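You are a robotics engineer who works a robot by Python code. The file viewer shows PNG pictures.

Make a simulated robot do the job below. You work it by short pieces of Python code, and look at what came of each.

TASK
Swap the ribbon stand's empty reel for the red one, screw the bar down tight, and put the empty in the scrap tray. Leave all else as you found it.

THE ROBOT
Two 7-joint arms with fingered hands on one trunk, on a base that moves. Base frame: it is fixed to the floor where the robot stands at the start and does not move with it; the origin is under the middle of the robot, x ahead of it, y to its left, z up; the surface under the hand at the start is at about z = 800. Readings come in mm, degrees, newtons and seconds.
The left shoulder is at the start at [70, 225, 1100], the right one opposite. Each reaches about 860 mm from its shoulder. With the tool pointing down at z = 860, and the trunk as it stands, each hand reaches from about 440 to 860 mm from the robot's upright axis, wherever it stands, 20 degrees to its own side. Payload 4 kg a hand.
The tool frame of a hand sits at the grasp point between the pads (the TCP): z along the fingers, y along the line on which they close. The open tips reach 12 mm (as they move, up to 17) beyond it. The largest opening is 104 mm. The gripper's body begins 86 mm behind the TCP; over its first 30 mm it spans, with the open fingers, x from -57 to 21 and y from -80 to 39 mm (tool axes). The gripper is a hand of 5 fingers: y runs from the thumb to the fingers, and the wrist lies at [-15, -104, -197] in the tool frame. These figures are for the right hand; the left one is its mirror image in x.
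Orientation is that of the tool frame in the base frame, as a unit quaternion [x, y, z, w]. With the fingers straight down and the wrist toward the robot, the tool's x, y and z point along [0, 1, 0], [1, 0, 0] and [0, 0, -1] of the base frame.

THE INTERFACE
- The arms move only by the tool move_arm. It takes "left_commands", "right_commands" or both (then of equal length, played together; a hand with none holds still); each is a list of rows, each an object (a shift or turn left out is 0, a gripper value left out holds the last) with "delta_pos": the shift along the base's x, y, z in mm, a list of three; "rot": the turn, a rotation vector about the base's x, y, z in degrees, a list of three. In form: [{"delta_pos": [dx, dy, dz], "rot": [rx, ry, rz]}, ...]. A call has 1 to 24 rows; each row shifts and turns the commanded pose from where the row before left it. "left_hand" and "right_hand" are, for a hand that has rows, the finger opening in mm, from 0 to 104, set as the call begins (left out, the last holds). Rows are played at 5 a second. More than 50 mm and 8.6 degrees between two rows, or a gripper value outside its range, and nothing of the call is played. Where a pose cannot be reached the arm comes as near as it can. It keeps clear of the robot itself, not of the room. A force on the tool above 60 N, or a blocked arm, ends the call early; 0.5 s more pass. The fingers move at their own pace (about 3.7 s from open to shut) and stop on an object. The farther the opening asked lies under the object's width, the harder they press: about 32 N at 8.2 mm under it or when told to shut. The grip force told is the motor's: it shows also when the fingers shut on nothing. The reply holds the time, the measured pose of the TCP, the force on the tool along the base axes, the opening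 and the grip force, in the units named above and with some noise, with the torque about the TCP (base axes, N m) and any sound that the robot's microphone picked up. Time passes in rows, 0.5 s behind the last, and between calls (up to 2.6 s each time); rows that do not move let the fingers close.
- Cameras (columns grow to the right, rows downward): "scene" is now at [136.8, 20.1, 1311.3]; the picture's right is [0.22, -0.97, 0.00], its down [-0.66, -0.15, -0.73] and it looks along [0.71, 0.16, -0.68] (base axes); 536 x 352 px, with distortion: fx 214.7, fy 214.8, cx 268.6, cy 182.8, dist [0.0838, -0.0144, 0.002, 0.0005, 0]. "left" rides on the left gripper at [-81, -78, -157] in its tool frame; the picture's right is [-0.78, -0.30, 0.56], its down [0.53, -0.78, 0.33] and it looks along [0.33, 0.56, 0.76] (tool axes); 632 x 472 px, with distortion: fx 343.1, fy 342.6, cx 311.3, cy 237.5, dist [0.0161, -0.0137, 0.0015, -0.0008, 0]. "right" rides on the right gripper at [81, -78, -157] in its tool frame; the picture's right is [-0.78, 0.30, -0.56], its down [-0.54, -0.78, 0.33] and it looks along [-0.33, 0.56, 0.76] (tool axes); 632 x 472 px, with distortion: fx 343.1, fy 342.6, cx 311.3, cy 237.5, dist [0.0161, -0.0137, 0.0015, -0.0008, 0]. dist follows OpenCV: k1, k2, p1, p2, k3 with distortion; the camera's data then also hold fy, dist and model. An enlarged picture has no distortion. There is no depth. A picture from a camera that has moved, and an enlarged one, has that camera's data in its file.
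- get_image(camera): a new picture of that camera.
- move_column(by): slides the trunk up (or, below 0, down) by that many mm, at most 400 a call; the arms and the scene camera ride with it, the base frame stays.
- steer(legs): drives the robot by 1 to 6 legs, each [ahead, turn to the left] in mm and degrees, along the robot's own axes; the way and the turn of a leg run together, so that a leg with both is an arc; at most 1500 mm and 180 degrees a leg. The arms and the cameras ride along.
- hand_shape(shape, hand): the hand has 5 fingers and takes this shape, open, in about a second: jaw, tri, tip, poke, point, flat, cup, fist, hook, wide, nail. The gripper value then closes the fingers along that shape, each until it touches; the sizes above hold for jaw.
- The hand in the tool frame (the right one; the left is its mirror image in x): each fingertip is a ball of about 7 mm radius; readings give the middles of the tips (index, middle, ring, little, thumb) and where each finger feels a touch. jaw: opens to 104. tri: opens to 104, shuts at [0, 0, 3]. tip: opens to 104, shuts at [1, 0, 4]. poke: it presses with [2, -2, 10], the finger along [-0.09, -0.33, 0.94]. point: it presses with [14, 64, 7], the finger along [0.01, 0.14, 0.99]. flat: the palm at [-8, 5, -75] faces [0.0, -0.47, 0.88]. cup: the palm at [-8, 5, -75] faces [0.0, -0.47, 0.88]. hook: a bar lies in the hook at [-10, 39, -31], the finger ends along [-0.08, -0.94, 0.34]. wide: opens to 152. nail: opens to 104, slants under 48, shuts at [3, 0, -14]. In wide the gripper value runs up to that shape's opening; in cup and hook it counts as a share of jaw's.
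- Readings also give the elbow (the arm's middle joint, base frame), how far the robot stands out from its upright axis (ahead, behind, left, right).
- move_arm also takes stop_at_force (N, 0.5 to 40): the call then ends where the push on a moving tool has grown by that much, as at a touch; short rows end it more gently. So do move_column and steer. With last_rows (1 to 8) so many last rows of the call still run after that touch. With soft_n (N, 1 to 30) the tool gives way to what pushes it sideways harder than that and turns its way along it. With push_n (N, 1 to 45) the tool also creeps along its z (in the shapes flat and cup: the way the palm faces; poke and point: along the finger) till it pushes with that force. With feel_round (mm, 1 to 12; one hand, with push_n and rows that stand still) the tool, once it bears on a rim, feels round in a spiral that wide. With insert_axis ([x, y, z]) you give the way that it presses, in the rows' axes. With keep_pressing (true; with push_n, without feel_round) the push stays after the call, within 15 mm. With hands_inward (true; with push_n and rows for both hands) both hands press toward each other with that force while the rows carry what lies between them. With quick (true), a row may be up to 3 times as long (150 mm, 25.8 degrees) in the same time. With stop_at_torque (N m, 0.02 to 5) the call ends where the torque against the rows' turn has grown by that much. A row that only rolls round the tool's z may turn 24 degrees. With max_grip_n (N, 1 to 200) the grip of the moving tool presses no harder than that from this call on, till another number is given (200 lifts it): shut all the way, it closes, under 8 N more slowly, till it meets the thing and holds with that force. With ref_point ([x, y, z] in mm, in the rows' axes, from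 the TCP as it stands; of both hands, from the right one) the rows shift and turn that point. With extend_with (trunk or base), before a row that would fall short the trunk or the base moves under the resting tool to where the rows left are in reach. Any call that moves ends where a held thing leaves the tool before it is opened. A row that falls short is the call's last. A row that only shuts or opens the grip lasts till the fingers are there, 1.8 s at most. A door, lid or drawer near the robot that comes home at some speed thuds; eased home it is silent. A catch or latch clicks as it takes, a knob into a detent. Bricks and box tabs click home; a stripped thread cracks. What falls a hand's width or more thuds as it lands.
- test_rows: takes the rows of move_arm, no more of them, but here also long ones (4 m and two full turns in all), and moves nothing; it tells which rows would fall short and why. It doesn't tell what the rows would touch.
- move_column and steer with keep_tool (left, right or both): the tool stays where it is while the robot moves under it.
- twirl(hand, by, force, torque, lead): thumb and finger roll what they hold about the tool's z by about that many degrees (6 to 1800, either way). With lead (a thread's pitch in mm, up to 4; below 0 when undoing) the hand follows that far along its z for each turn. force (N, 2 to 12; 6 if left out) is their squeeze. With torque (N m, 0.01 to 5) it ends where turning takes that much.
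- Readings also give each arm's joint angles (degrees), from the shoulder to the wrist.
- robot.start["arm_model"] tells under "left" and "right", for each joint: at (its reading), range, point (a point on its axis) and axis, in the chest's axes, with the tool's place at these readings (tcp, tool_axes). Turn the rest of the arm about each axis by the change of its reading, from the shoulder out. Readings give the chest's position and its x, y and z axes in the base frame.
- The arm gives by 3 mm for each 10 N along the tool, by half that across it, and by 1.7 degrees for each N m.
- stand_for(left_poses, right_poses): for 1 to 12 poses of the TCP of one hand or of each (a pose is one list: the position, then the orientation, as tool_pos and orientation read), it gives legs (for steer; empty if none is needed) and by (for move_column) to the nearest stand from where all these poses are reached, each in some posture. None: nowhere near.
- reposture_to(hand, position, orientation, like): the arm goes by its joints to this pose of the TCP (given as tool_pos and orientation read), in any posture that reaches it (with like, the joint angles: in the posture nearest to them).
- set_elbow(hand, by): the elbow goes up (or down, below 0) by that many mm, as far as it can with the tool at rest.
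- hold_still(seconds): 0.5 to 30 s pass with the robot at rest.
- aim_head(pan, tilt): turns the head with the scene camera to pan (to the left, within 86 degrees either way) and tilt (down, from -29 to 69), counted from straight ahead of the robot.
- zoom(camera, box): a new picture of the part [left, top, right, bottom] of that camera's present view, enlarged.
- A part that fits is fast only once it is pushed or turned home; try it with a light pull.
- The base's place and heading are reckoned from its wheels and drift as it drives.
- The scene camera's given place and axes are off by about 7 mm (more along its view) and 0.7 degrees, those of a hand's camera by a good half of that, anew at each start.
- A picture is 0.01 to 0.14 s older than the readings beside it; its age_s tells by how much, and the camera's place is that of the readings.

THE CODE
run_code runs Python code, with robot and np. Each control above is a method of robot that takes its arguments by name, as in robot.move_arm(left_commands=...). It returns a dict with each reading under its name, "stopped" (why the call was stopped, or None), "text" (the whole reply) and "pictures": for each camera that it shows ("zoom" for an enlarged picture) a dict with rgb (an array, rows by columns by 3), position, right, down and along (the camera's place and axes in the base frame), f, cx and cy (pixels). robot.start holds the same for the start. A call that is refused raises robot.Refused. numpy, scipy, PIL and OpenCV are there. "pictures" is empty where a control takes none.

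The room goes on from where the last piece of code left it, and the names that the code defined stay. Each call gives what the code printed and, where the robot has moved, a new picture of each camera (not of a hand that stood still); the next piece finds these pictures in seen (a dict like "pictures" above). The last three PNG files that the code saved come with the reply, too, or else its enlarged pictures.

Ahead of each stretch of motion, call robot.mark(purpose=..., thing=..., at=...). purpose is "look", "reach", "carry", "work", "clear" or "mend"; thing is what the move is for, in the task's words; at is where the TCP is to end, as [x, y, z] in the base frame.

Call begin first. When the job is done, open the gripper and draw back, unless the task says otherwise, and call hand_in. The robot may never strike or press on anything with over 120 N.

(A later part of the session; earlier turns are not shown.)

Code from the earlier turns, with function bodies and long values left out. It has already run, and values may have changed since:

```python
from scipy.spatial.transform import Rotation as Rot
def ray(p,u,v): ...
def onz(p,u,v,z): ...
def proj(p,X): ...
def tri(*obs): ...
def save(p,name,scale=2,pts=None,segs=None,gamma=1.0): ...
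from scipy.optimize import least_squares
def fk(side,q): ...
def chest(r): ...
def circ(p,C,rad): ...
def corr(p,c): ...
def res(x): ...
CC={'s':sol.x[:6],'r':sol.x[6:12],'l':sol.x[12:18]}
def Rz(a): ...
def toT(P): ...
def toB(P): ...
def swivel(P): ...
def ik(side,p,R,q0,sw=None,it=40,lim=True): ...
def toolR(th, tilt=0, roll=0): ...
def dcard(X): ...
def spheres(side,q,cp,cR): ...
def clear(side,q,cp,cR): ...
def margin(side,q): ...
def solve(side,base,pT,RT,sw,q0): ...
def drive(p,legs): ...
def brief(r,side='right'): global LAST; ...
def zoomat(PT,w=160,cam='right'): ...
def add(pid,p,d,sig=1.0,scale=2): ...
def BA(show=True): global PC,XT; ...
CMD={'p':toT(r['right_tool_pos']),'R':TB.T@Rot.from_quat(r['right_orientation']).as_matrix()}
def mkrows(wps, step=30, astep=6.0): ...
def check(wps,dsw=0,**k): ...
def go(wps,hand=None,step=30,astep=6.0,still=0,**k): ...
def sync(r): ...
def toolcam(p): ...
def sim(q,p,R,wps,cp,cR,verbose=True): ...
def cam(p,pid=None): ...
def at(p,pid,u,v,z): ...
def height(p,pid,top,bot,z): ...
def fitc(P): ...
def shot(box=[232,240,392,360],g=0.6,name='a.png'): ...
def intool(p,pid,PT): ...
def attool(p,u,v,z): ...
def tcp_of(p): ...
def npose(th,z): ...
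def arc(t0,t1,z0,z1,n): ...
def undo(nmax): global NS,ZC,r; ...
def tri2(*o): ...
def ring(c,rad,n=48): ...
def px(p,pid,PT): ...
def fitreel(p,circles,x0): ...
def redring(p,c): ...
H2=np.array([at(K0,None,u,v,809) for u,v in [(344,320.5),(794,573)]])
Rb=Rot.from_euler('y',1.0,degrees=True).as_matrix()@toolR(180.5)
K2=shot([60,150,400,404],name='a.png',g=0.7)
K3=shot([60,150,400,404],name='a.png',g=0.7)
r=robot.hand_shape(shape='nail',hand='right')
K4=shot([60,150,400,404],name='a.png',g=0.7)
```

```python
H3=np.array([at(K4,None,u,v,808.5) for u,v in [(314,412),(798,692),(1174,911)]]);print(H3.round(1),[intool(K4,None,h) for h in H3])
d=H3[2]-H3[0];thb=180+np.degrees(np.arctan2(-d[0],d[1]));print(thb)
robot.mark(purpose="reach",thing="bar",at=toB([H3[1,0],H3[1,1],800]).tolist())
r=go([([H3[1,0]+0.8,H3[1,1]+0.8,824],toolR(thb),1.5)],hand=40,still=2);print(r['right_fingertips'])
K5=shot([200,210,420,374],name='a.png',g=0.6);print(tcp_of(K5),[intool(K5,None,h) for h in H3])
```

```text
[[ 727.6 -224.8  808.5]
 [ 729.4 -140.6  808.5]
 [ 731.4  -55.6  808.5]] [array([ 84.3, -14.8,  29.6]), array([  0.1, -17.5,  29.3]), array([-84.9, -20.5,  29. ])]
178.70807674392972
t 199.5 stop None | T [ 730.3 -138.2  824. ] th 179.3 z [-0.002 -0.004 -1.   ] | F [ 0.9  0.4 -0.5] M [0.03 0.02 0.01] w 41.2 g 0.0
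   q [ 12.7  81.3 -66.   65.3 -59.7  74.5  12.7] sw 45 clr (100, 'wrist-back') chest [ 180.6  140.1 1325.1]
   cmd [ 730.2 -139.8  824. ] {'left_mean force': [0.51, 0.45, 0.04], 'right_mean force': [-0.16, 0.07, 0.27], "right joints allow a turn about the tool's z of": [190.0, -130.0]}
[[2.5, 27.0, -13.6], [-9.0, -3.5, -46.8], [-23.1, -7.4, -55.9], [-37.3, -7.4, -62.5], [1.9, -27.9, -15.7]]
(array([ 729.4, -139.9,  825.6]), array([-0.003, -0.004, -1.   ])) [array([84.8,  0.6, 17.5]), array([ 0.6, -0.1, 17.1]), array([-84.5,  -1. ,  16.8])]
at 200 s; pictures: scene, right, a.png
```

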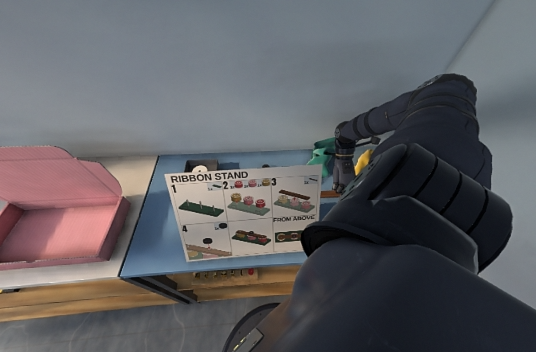

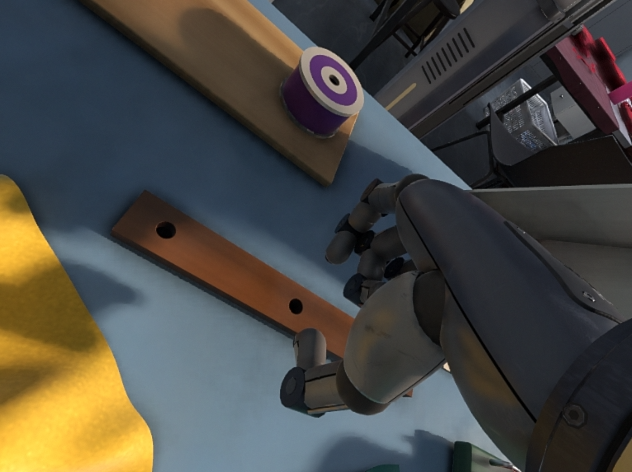

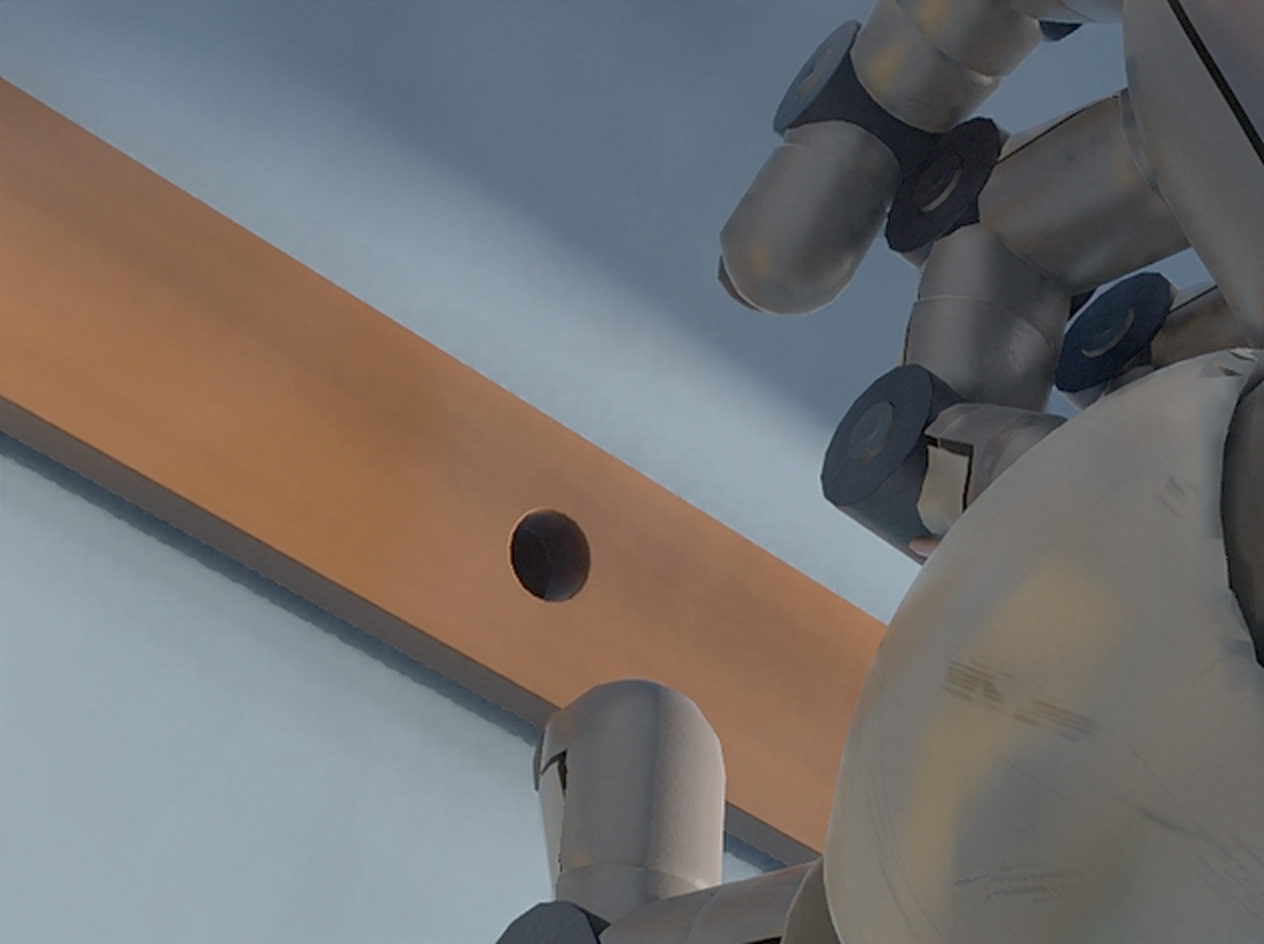

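```python
Rb=Rot.from_euler('y',0.8,degrees=True).as_matrix()@toolR(178.5)
r=go([([730.0,-138.6,808],Rb,6),([730.0,-138.6,800],None,3)]);print(r['right_fingertips'])
r=go([],still=4,push_n=3);print(r['right_fingertips'])
K6=shot([200,210,420,374],name='a.png',g=0.6);print(tcp_of(K6),[intool(K6,None,h) for h in H3])
if r['right_ft_force'][2]>1.2:
    r=go([],hand=0,max_grip_n=5,still=5,push_n=3);print(r['right_fingertips'])
    K7=shot([200,210,420,374],name='b.png',g=0.6);print(tcp_of(K7),[intool(K7,None,h) for h in H3])
    K7w=shot([60,130,460,428],name='c.png',g=0.6)
```

```text
t 201.0 stop None | T [ 731.6 -139.9  798.9] th 178.8 z [-0.012 -0.001 -1.   ] | F [ 0.6 -1.1 -0.4] M [ 0.02  0.   -0.02] w 41.2 g 0.1
   q [ 13.3  76.3 -66.   58.7 -60.7  75.6  11. ] sw 46 clr (97, 'wrist-back') chest [ 180.7  140.  1325.1]
   cmd [ 730.  -138.6  800. ] {"right joints allow a turn about the tool's z of": [190.0, -130.0]}
[[2.5, 27.0, -13.6], [-9.0, -3.5, -46.8], [-23.1, -7.4, -55.9], [-37.3, -7.4, -62.5], [1.9, -27.9, -15.7]]
t 202.3 stop None | T [ 730.4 -139.   796.3] th 178.8 z [-0.009 -0.001 -1.   ] | F [0.1 0.6 0.3] M [0.   0.   0.02] w 41.2 g 0.0
   q [ 13.3  75.6 -66.   57.8 -60.9  75.6  10.7] sw 46 clr (97, 'wrist-back') chest [ 180.6  140.1 1325.1]
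   cmd [ 730.4 -139.   796.3] {'left_mean force': [-0.03, -0.03, -0.18], 'right_mean force': [0.21, -0.06, -0.09], "right joints allow a turn about the tool's z of": [190.0, -130.0]}
[[2.5, 27.0, -13.6], [-9.0, -3.5, -46.8], [-23.1, -7.4, -55.9], [-37.3, -7.4, -62.5], [1.9, -27.9, -15.7]]
(array([ 730.5, -140.3,  796.7]), array([-0.012, -0.003, -1.   ])) [array([ 84.6,   1. , -11.5]), array([  0.3,   1.3, -11.8]), array([-84.7,   1.3, -12.1])]
at 202 s; pictures: scene, right, a.png
```

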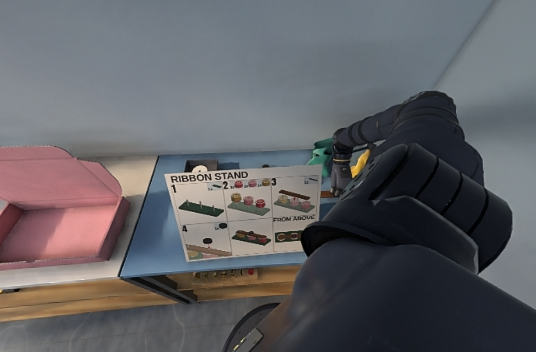

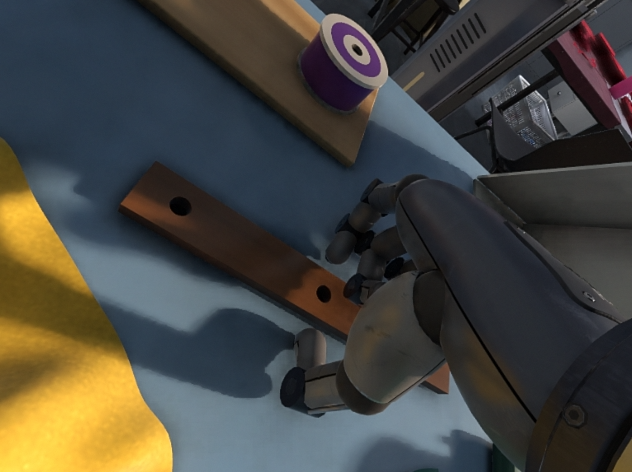

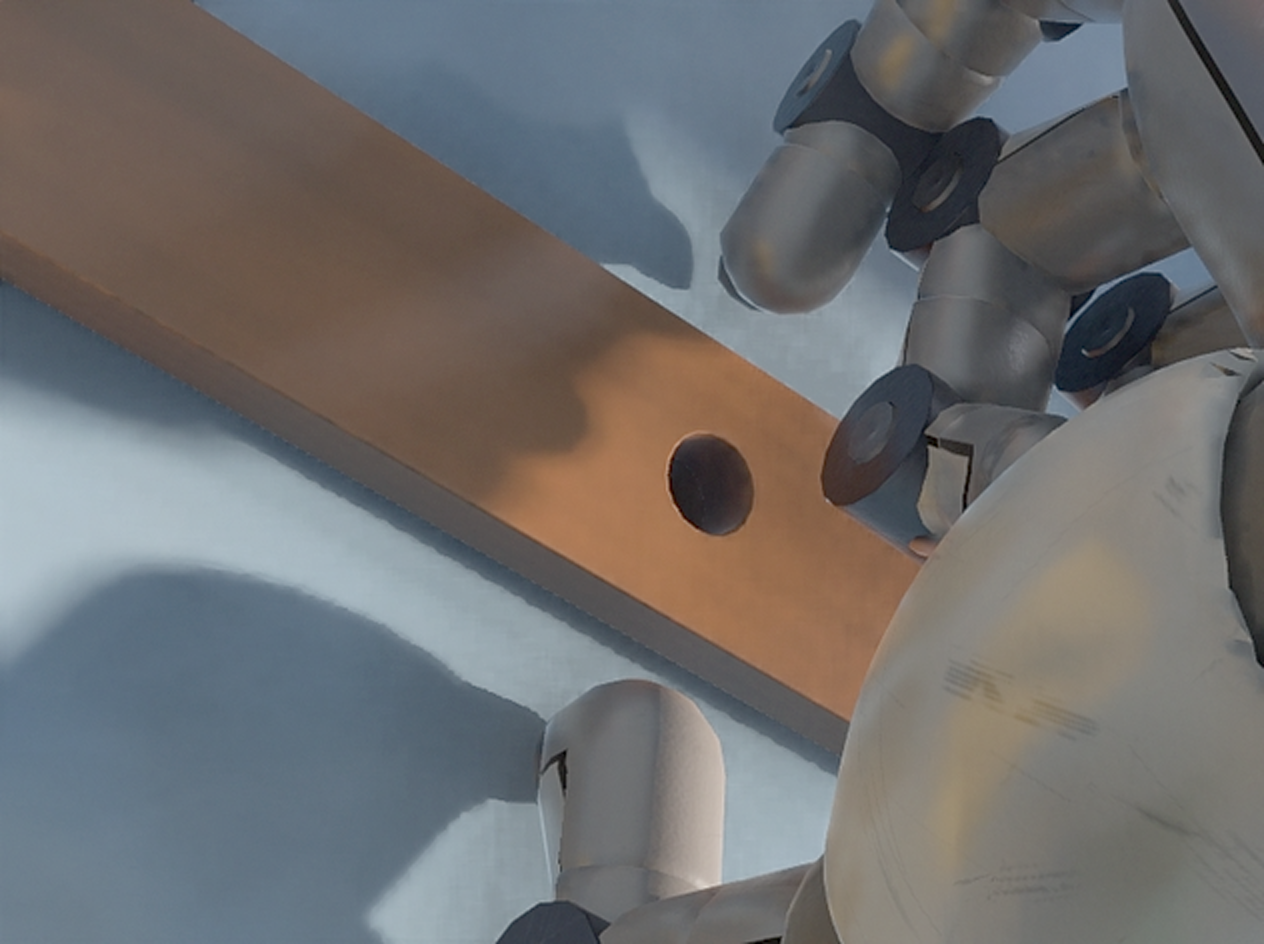

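```python
print(attool(K6,711,484,-12.0))
r=go([(CMD['p']+[-1.0,1.4,-0.3],None)],still=4,push_n=3);print(r['right_fingertips'])
K6=shot([200,210,420,374],name='a.png',g=0.6);print(tcp_of(K6),[intool(K6,None,h) for h in H3])
if r['right_ft_force'][2]>1.2:
    r=go([],hand=0,max_grip_n=5,still=5,push_n=3);print(r['right_fingertips'])
    K7=shot([200,210,420,374],name='b.png',g=0.6);print(tcp_of(K7),[intool(K7,None,h) for h in H3])
    K7w=shot([60,130,460,428],name='c.png',g=0.6)
```

```text
[  0.16062643   1.19291949 -12.        ]
t 203.6 stop None | T [ 730.9 -137.3  794.5] th 178.8 z [-0.008 -0.003 -1.   ] | F [ 0.2 -0.5  2.3] M [-0.02 -0.03  0.  ] w 41.2 g 0.1
   q [ 13.3  75.1 -66.1  57.4 -61.1  75.4  10.8] sw 46 clr (99, 'wrist-back') chest [ 179.9  140.4 1325.1]
   cmd [ 730.9 -137.3  794.5] {'left_mean force': [0.17, 0.42, 0.05], 'right_mean force': [0.28, -0.03, 1.42], 'right_touch': [[5.6, 23.9, -6.5], None, None, None, [-0.6, -27.7, -6.6]], "right joints allow a turn about the tool's z of": [190.0, -130.0]}
[[2.5, 27.0, -13.6], [-9.0, -3.5, -46.8], [-23.1, -7.4, -55.9], [-37.3, -7.4, -62.5], [1.9, -27.9, -15.7]]
(array([ 729.9, -139.3,  792.6]), array([-0.011, -0.005, -1.   ])) [array([ 85.7,   0.4, -15.4]), array([  1.4,   0.7, -15.9]), array([-83.6,   0.7, -16.3])]
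t 205.9 stop None | T [ 730.9 -137.2  794.8] th 178.8 z [-0.01  -0.002 -1.   ] | F [0.  0.7 2.9] M [-0.01  0.    0.01] w 23.0 g 4.6
   q [ 13.3  75.1 -66.   57.5 -61.1  75.5  10.8] sw 47 clr (98, 'wrist-back') chest [ 180.2  140.3 1325.1]
   cmd [ 730.9 -137.2  794.8] {'left_mean force': [-0.09, 0.26, 0.15], 'right_mean force': [0.7, 0.37, 3.4], 'right_touch': [[1.8, 12.6, -10.2], None, None, None, [0.9, -15.0, -11.7]], "right joints allow a turn about the tool's z of": [190.0, -130.0]}
[[3.7, 17.8, -13.7], [-8.7, -3.6, -56.1], [-24.6, -5.9, -62.7], [-37.2, -6.6, -69.3], [2.7, -20.7, -15.0]]
(array([ 729.9, -139.1,  792.9]), array([-0.013, -0.006, -1.   ])) [array([ 85.8,   0.4, -15.1]), array([  1.5,   0.7, -15.6]), array([-83.5,   0.7, -16.1])]
at 206 s; pictures: scene, right, a.png, b.png, c.png
```

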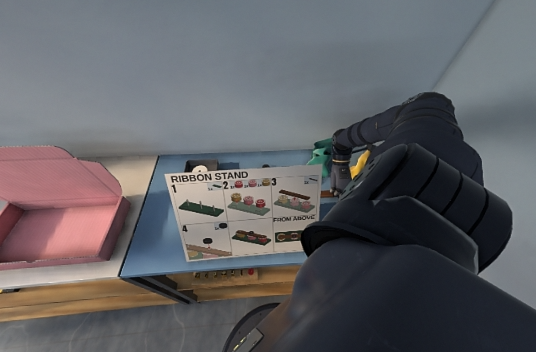

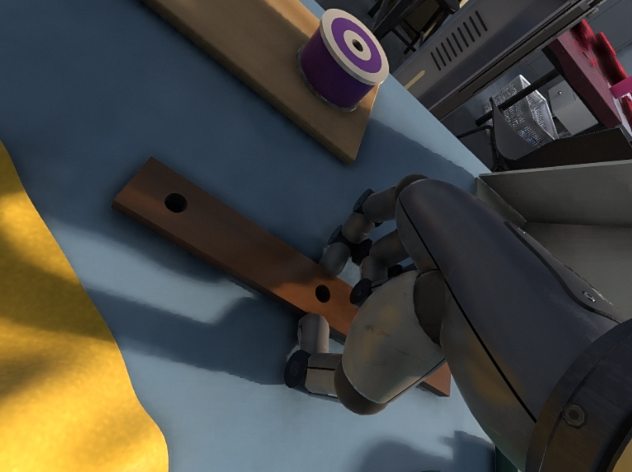

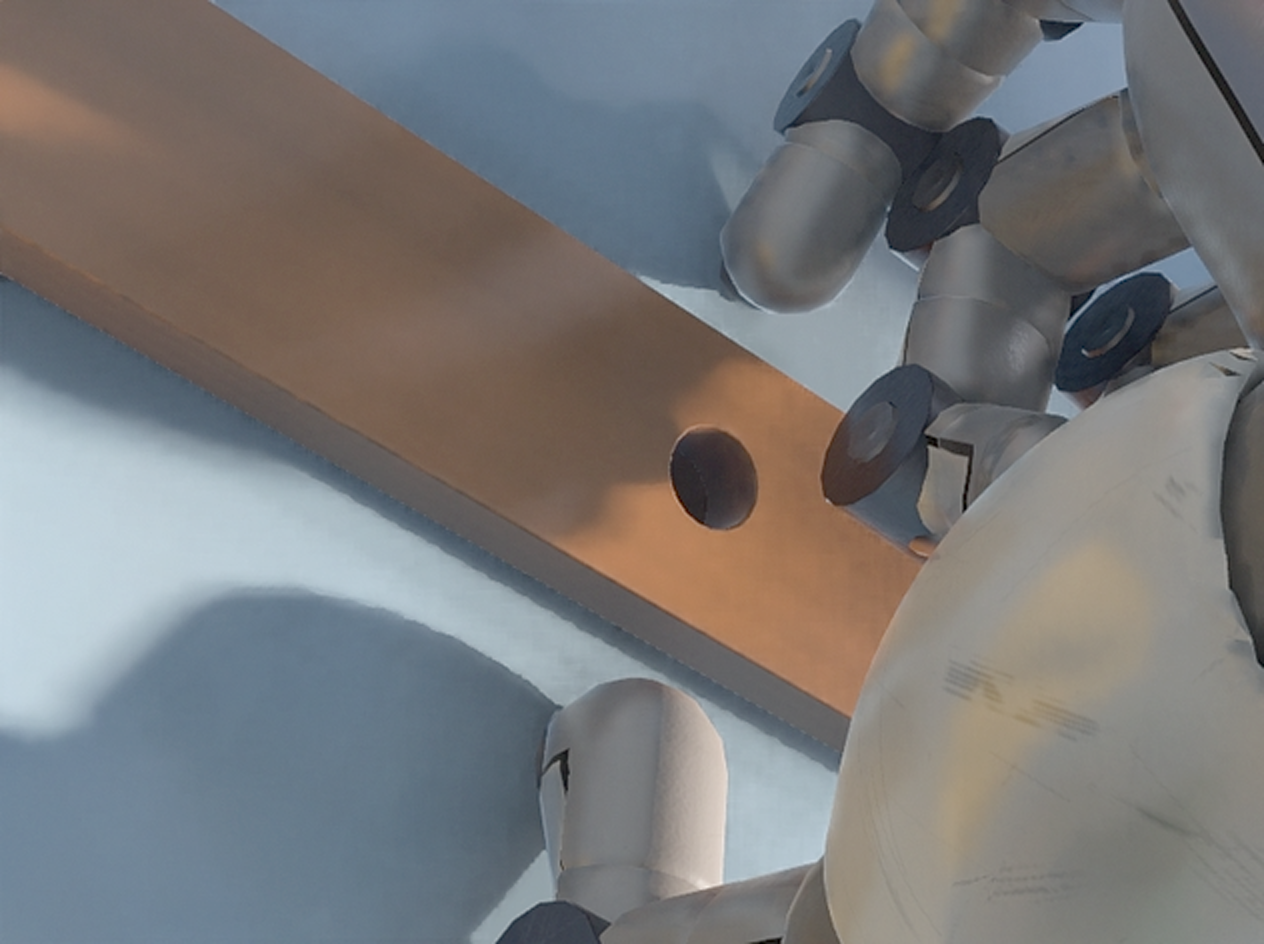

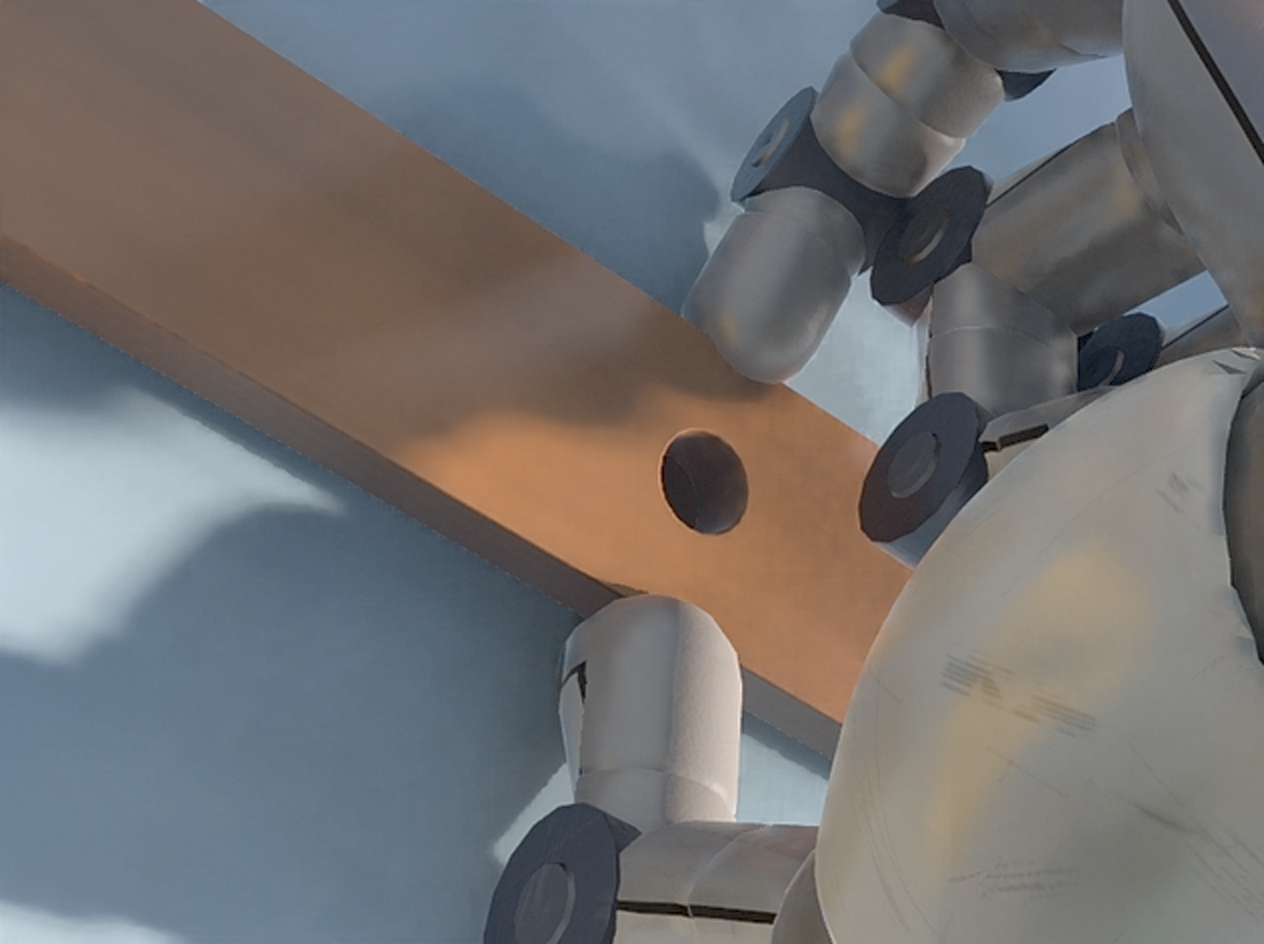

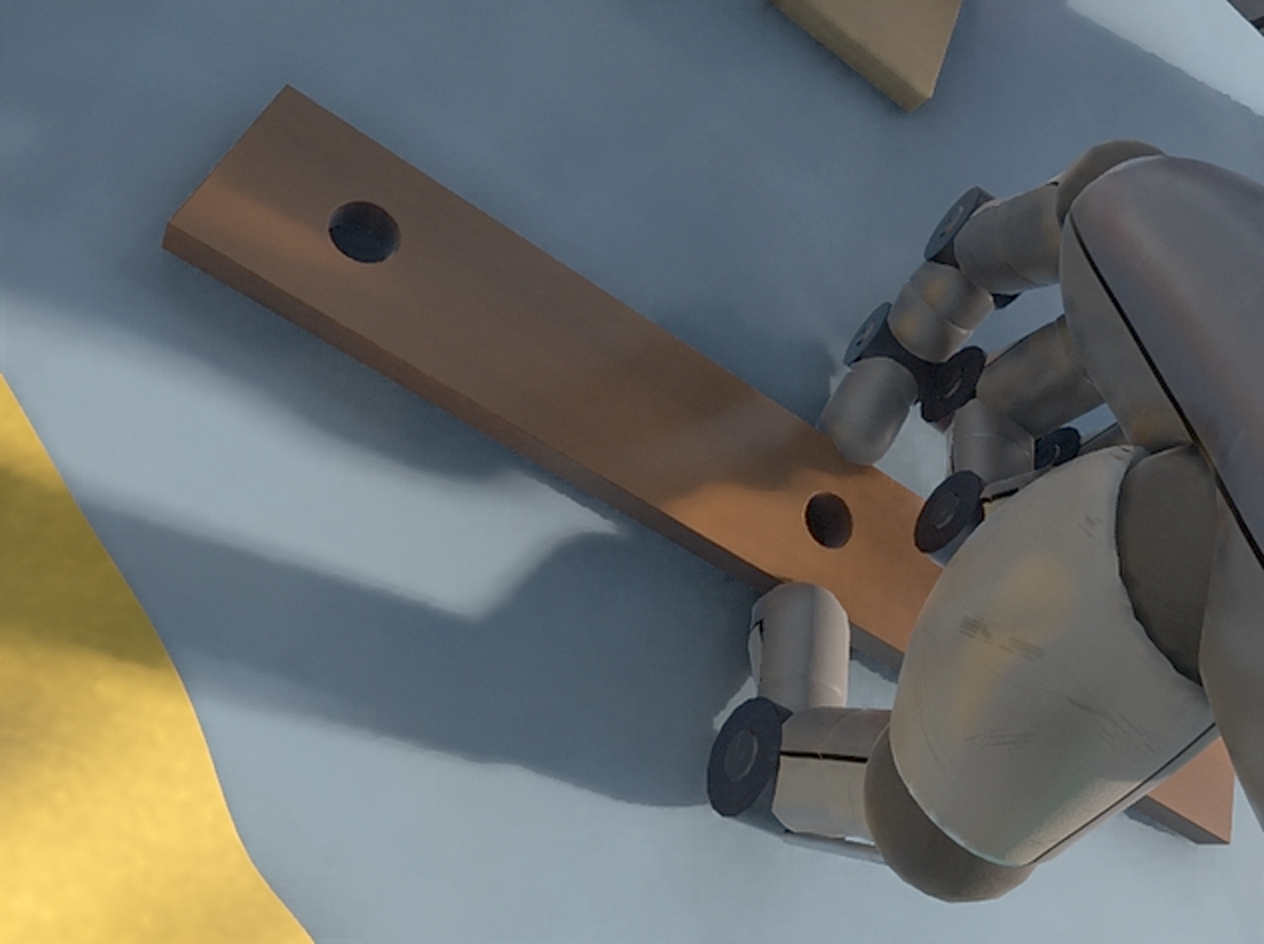

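```python
robot.mark(purpose="carry",thing="bar onto the three pins",at=toB([800,140,842]).tolist())
r=go([(CMD['p']+[0,0,24],None,8)]);print(r['right_fingertips'])
K8=shot([200,210,420,374],name='b.png',g=0.6);print(tcp_of(K8))
K8w=shot([60,130,460,428],name='c.png',g=0.6)
```

```text
t 207.0 stop None | T [ 729.  -138.6  815.5] th 178.8 z [-0.018 -0.003 -1.   ] | F [-0.2 -0.7  0.2] M [ 0.02 -0.02 -0.01] w 22.3 g 5.1
   q [ 12.9  79.1 -65.7  62.4 -60.   75.9  12.2] sw 46 clr (98, 'wrist-back') chest [ 180.8  140.  1325.1]
   cmd [ 730.9 -137.2  818.8] {'right_touch': [[2.3, 14.2, -13.4], None, None, None, [1.0, -14.9, -11.8]], "right joints allow a turn about the tool's z of": [190.0, -140.0]}
[[2.9, 17.6, -13.2], [-9.3, -3.4, -57.1], [-24.9, -5.5, -64.4], [-37.3, -6.0, -69.5], [2.0, -20.3, -14.9]]
(array([ 729.5, -138.2,  816.3]), array([-0.019, -0.003, -1.   ]))
at 207 s; pictures: scene, right, b.png, c.png
```

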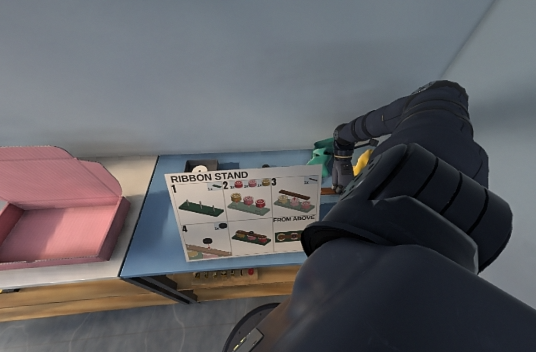

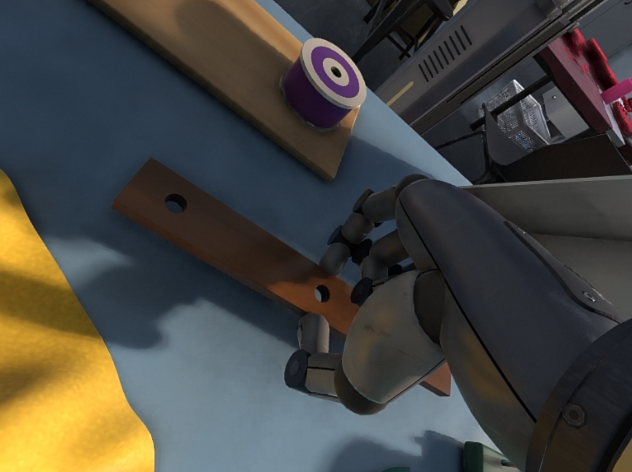

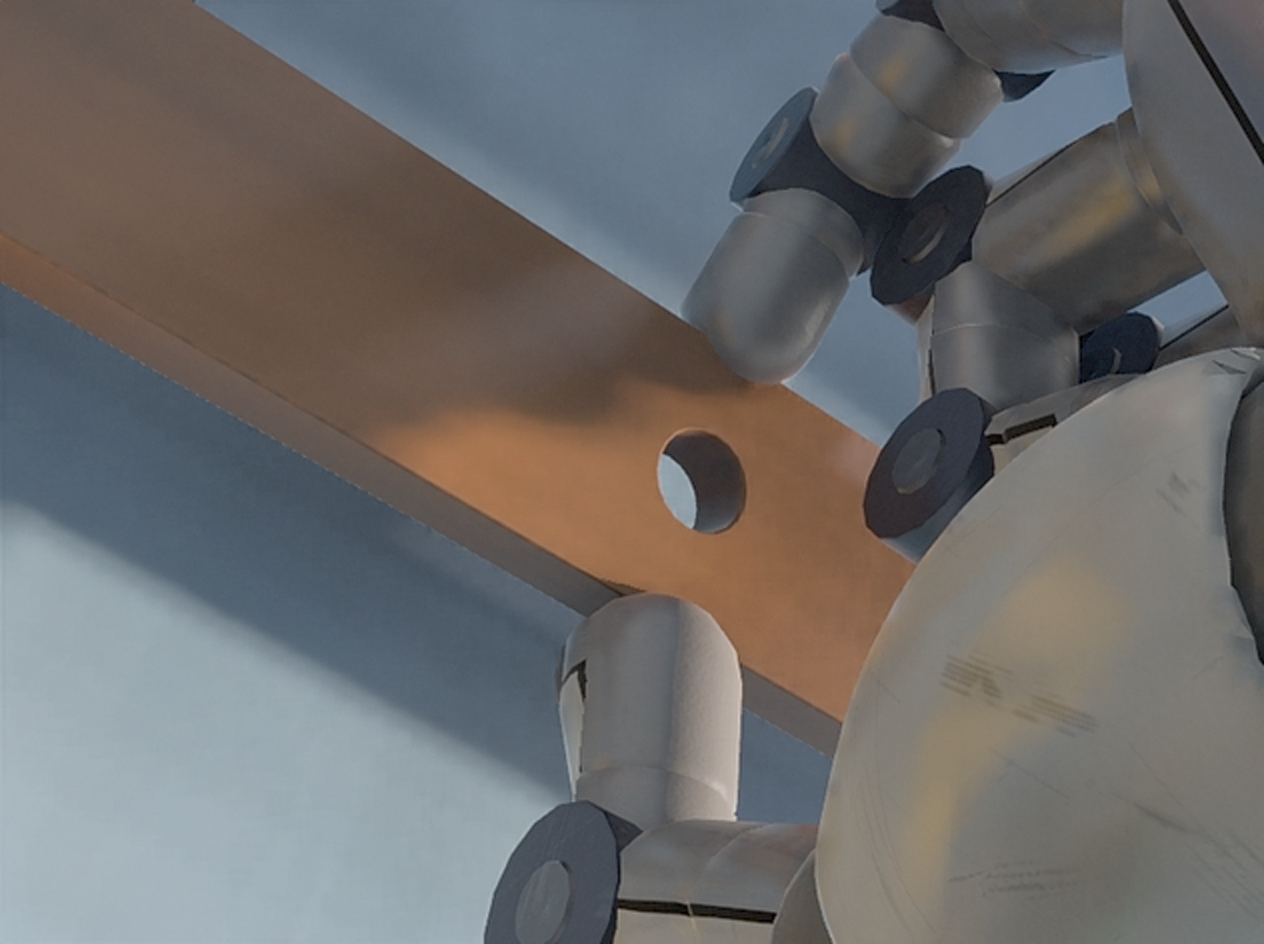

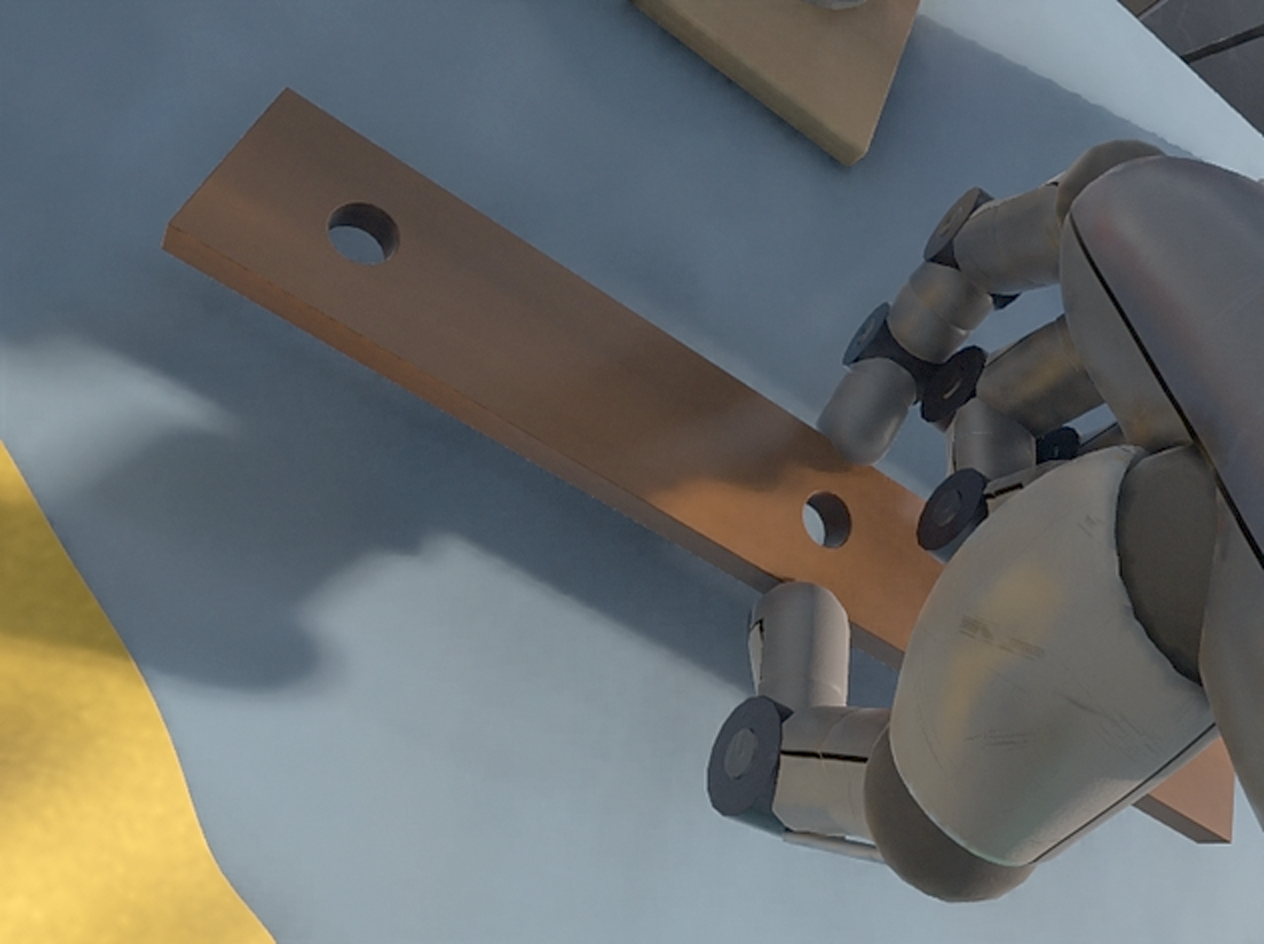

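```python
Rb=Rot.from_euler('y',0.7,degrees=True).as_matrix()@toolR(178.9)
wp=[([745,-135,855],Rb,14),([778,-100,882],None,19),([796,-20,887],None,22),([799,110,885],None,22),([800,141.5,874],None,11)]
check(wp)
r=go(wp);print(r['right_fingertips'])
K9=shot([200,210,420,374],name='b.png',g=0.6);print(tcp_of(K9),[intool(K9,None,XT[n]) for n in ('pinR','pinM','pinL')])
K9w=shot([60,130,460,428],name='c.png',g=0.6)
```

```text
fixed 20 rows; worst (28, 'wrist-back', [800.0, 126.0, 880.0]) err 0.2 q [  80.   51. -132.   54.  -37.   78.   30.] sw 46
minnorm 20 rows; worst (28, 'wrist-back', [800.0, 126.0, 880.0]) err 0.2 q [ 45.  53. -59.  54. -81.  98.  41.] sw 95
every row is in reach
right fingertips at the last pose, as now bent (base frame): [[695.0, 383.0, 885.0], [712.0, 401.0, 928.0], [710.0, 417.0, 935.0], [707.0, 429.0, 940.0], [731.0, 395.0, 886.0]]
t 211.4 stop None | T [799.8 142.2 871.7] th 178.8 z [-0.018 -0.003 -1.   ] | F [ 0.3  1.2 -0.2] M [ 0.01 -0.03 -0.02] w 23.0 g 5.2
   q [ 44.9  53.3 -59.3  54.  -81.1  98.   41.2] sw 95 clr (27, 'wrist-back') chest [ 180.8  140.3 1325.1]
   cmd [800.  141.5 874. ] {'right_touch': [[0.9, 12.0, -10.5], None, None, None, [1.1, -14.7, -14.3]], "right joints allow a turn about the tool's z of": [100.0, -230.0]}
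[[2.6, 17.8, -13.5], [-9.3, -3.4, -57.1], [-25.0, -5.1, -64.5], [-37.3, -6.0, -69.5], [2.0, -20.3, -14.9]]
(array([798.4, 140.5, 871.8]), array([-0.021, -0.004, -1.   ])) [array([85.9, -1.5, 10. ]), array([ 1.3, -0.8, -0.8]), array([-83.4,  -0.6,   9.2])]
at 211 s; pictures: scene, right, b.png, c.png
```

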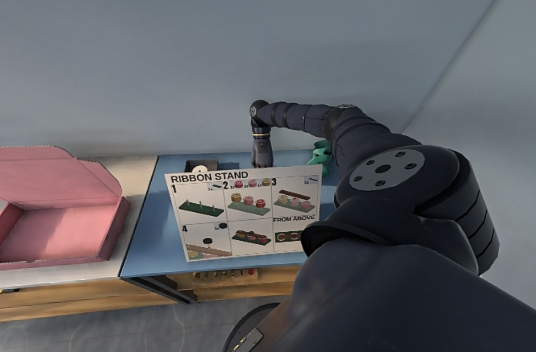

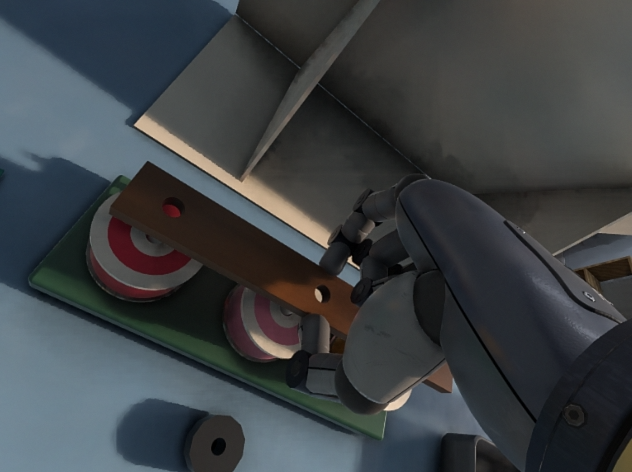

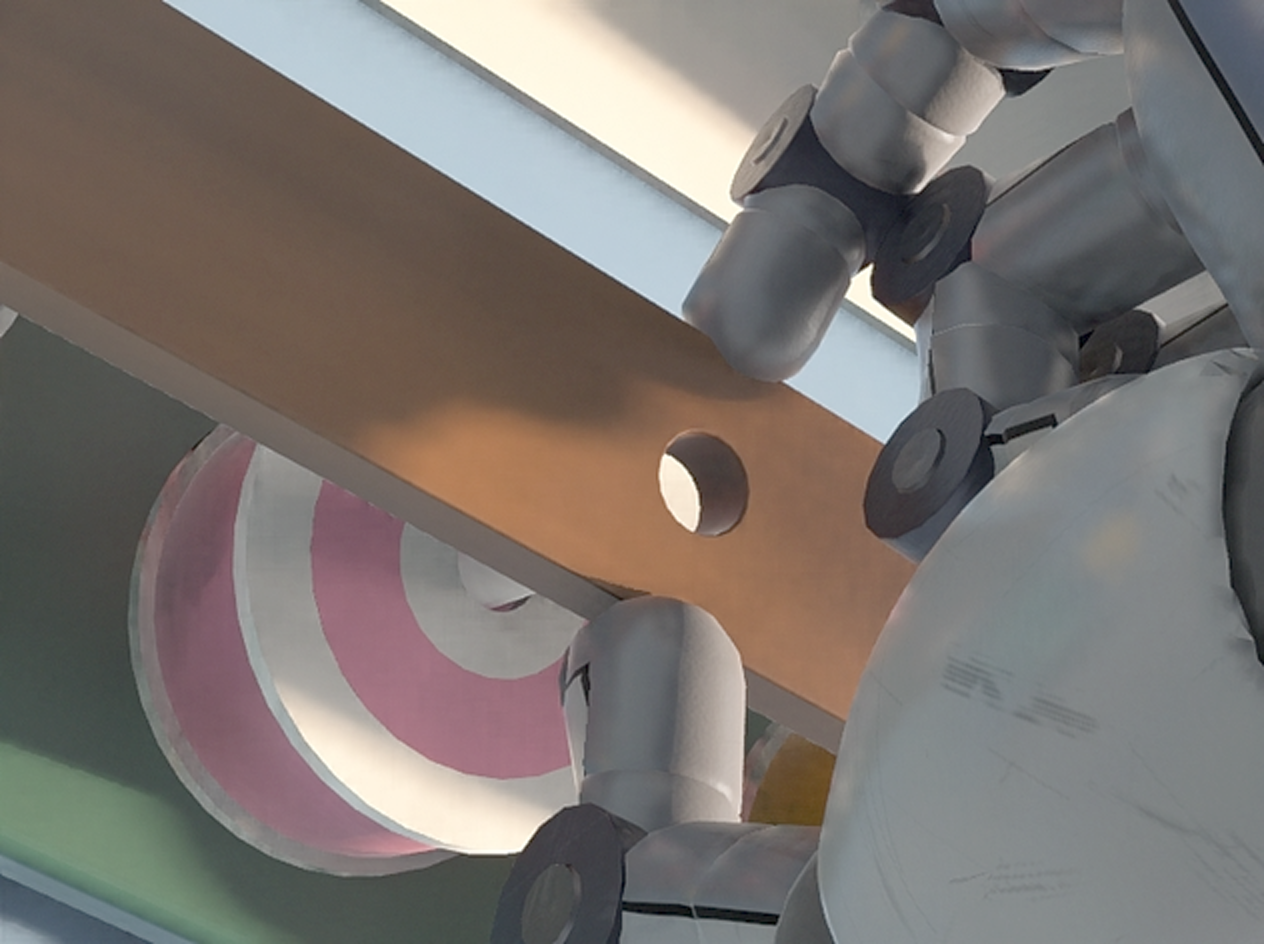

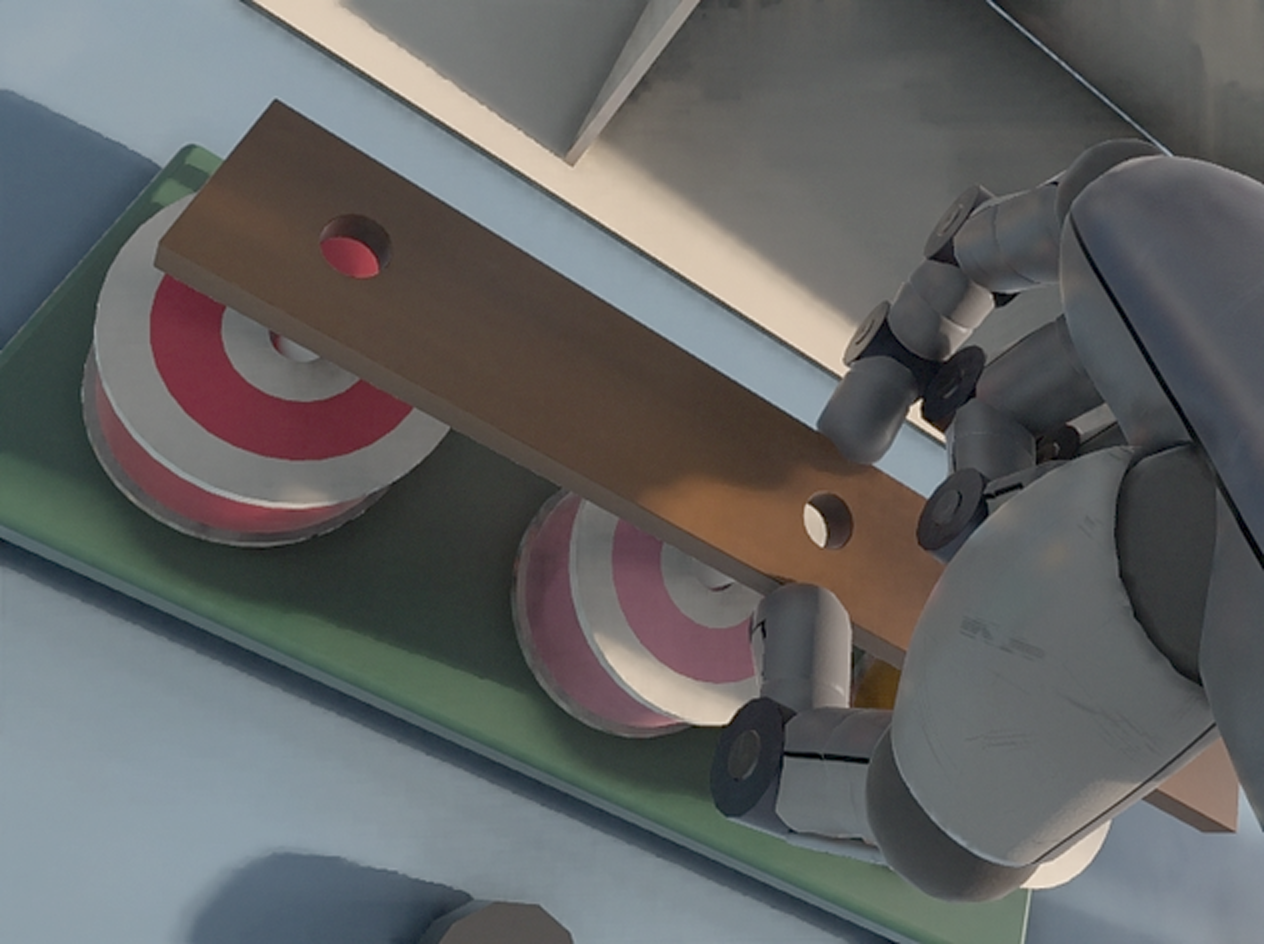

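```python
BP=np.array([[104.6,13.9,0],[104.6,-13.9,0],[104.6,-13.9,8],[84.6,0,0],[0,0,0],[-104.6,-13.9,0],[-104.6,-13.9,8]])
def fitbar(p,uv):
    tc=corr(toolcam(p),CC['r']);ok=[i for i,a in enumerate(uv) if a is not None];U=np.array([uv[i] for i in ok],float)
    f=lambda x,P:Rot.from_rotvec(x[3:],degrees=True).apply(P)+x[:3]
    s=least_squares(lambda x:((proj(tc,f(x,BP[ok]))+.5)*2-.5-U).ravel(),[0,0,-14,0,0,0])
    print('pos',s.x[:3].round(2),'rot',s.x[3:].round(2),'res',np.abs(s.fun).max().round(1));print(f(s.x,np.array([[84.6,0,8],[0,0,8],[-84.6,0,8]])).round(1));return s.x
x7=fitbar(K7w,[(287,85),(169,223),(162,246),(365,232),(829,520),(1230,843),(1198,844)])
x9=fitbar(K9w,[(276,99),(160,243),(153,265),(356,246),(828.5,520.5),(1236,831),(1203,832)])
print(px(K9w,None,XT['strutR'])-(571,165))
pm=XT['pinM']*[1,1,0]+[0,0,847.5];pr=XT['pinR']*[1,1,0]+[0,0,847.5]
save(cam(K9),'a.png',pts=toB(np.vstack([ring(pm,4,16),ring(pm,11.9,24),ring(pm,21.8)])),gamma=0.6)
K9r=shot([80,170,230,282]);save(cam(K9r),'b.png',pts=toB(np.vstack([ring(pr,4,16),ring(pr,11.9,24),ring(pr,21.8)])),gamma=0.6)
save(cam(K9),'a.png',pts=toB(np.vstack([ring(pm,4,16),ring(pm,11.9,24),ring(pm,21.8)])),gamma=0.6)
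```

```text
pos [  2.32  -0.03 -14.12] rot [ 1.07 -0.5   0.2 ] res 2.1
[[ 86.8   0.1  -5.4]
 [  2.2  -0.2  -6.1]
 [-82.3  -0.5  -6.9]]
pos [  2.24  -0.05 -13.89] rot [ 0.4  -1.11 -1.09] res 2.2
[[ 86.7  -1.7  -4.3]
 [  2.1  -0.1  -5.9]
 [-82.5   1.5  -7.5]]
[[-3.2 -1.8]]
at 211 s; pictures: b.png, a.png
```

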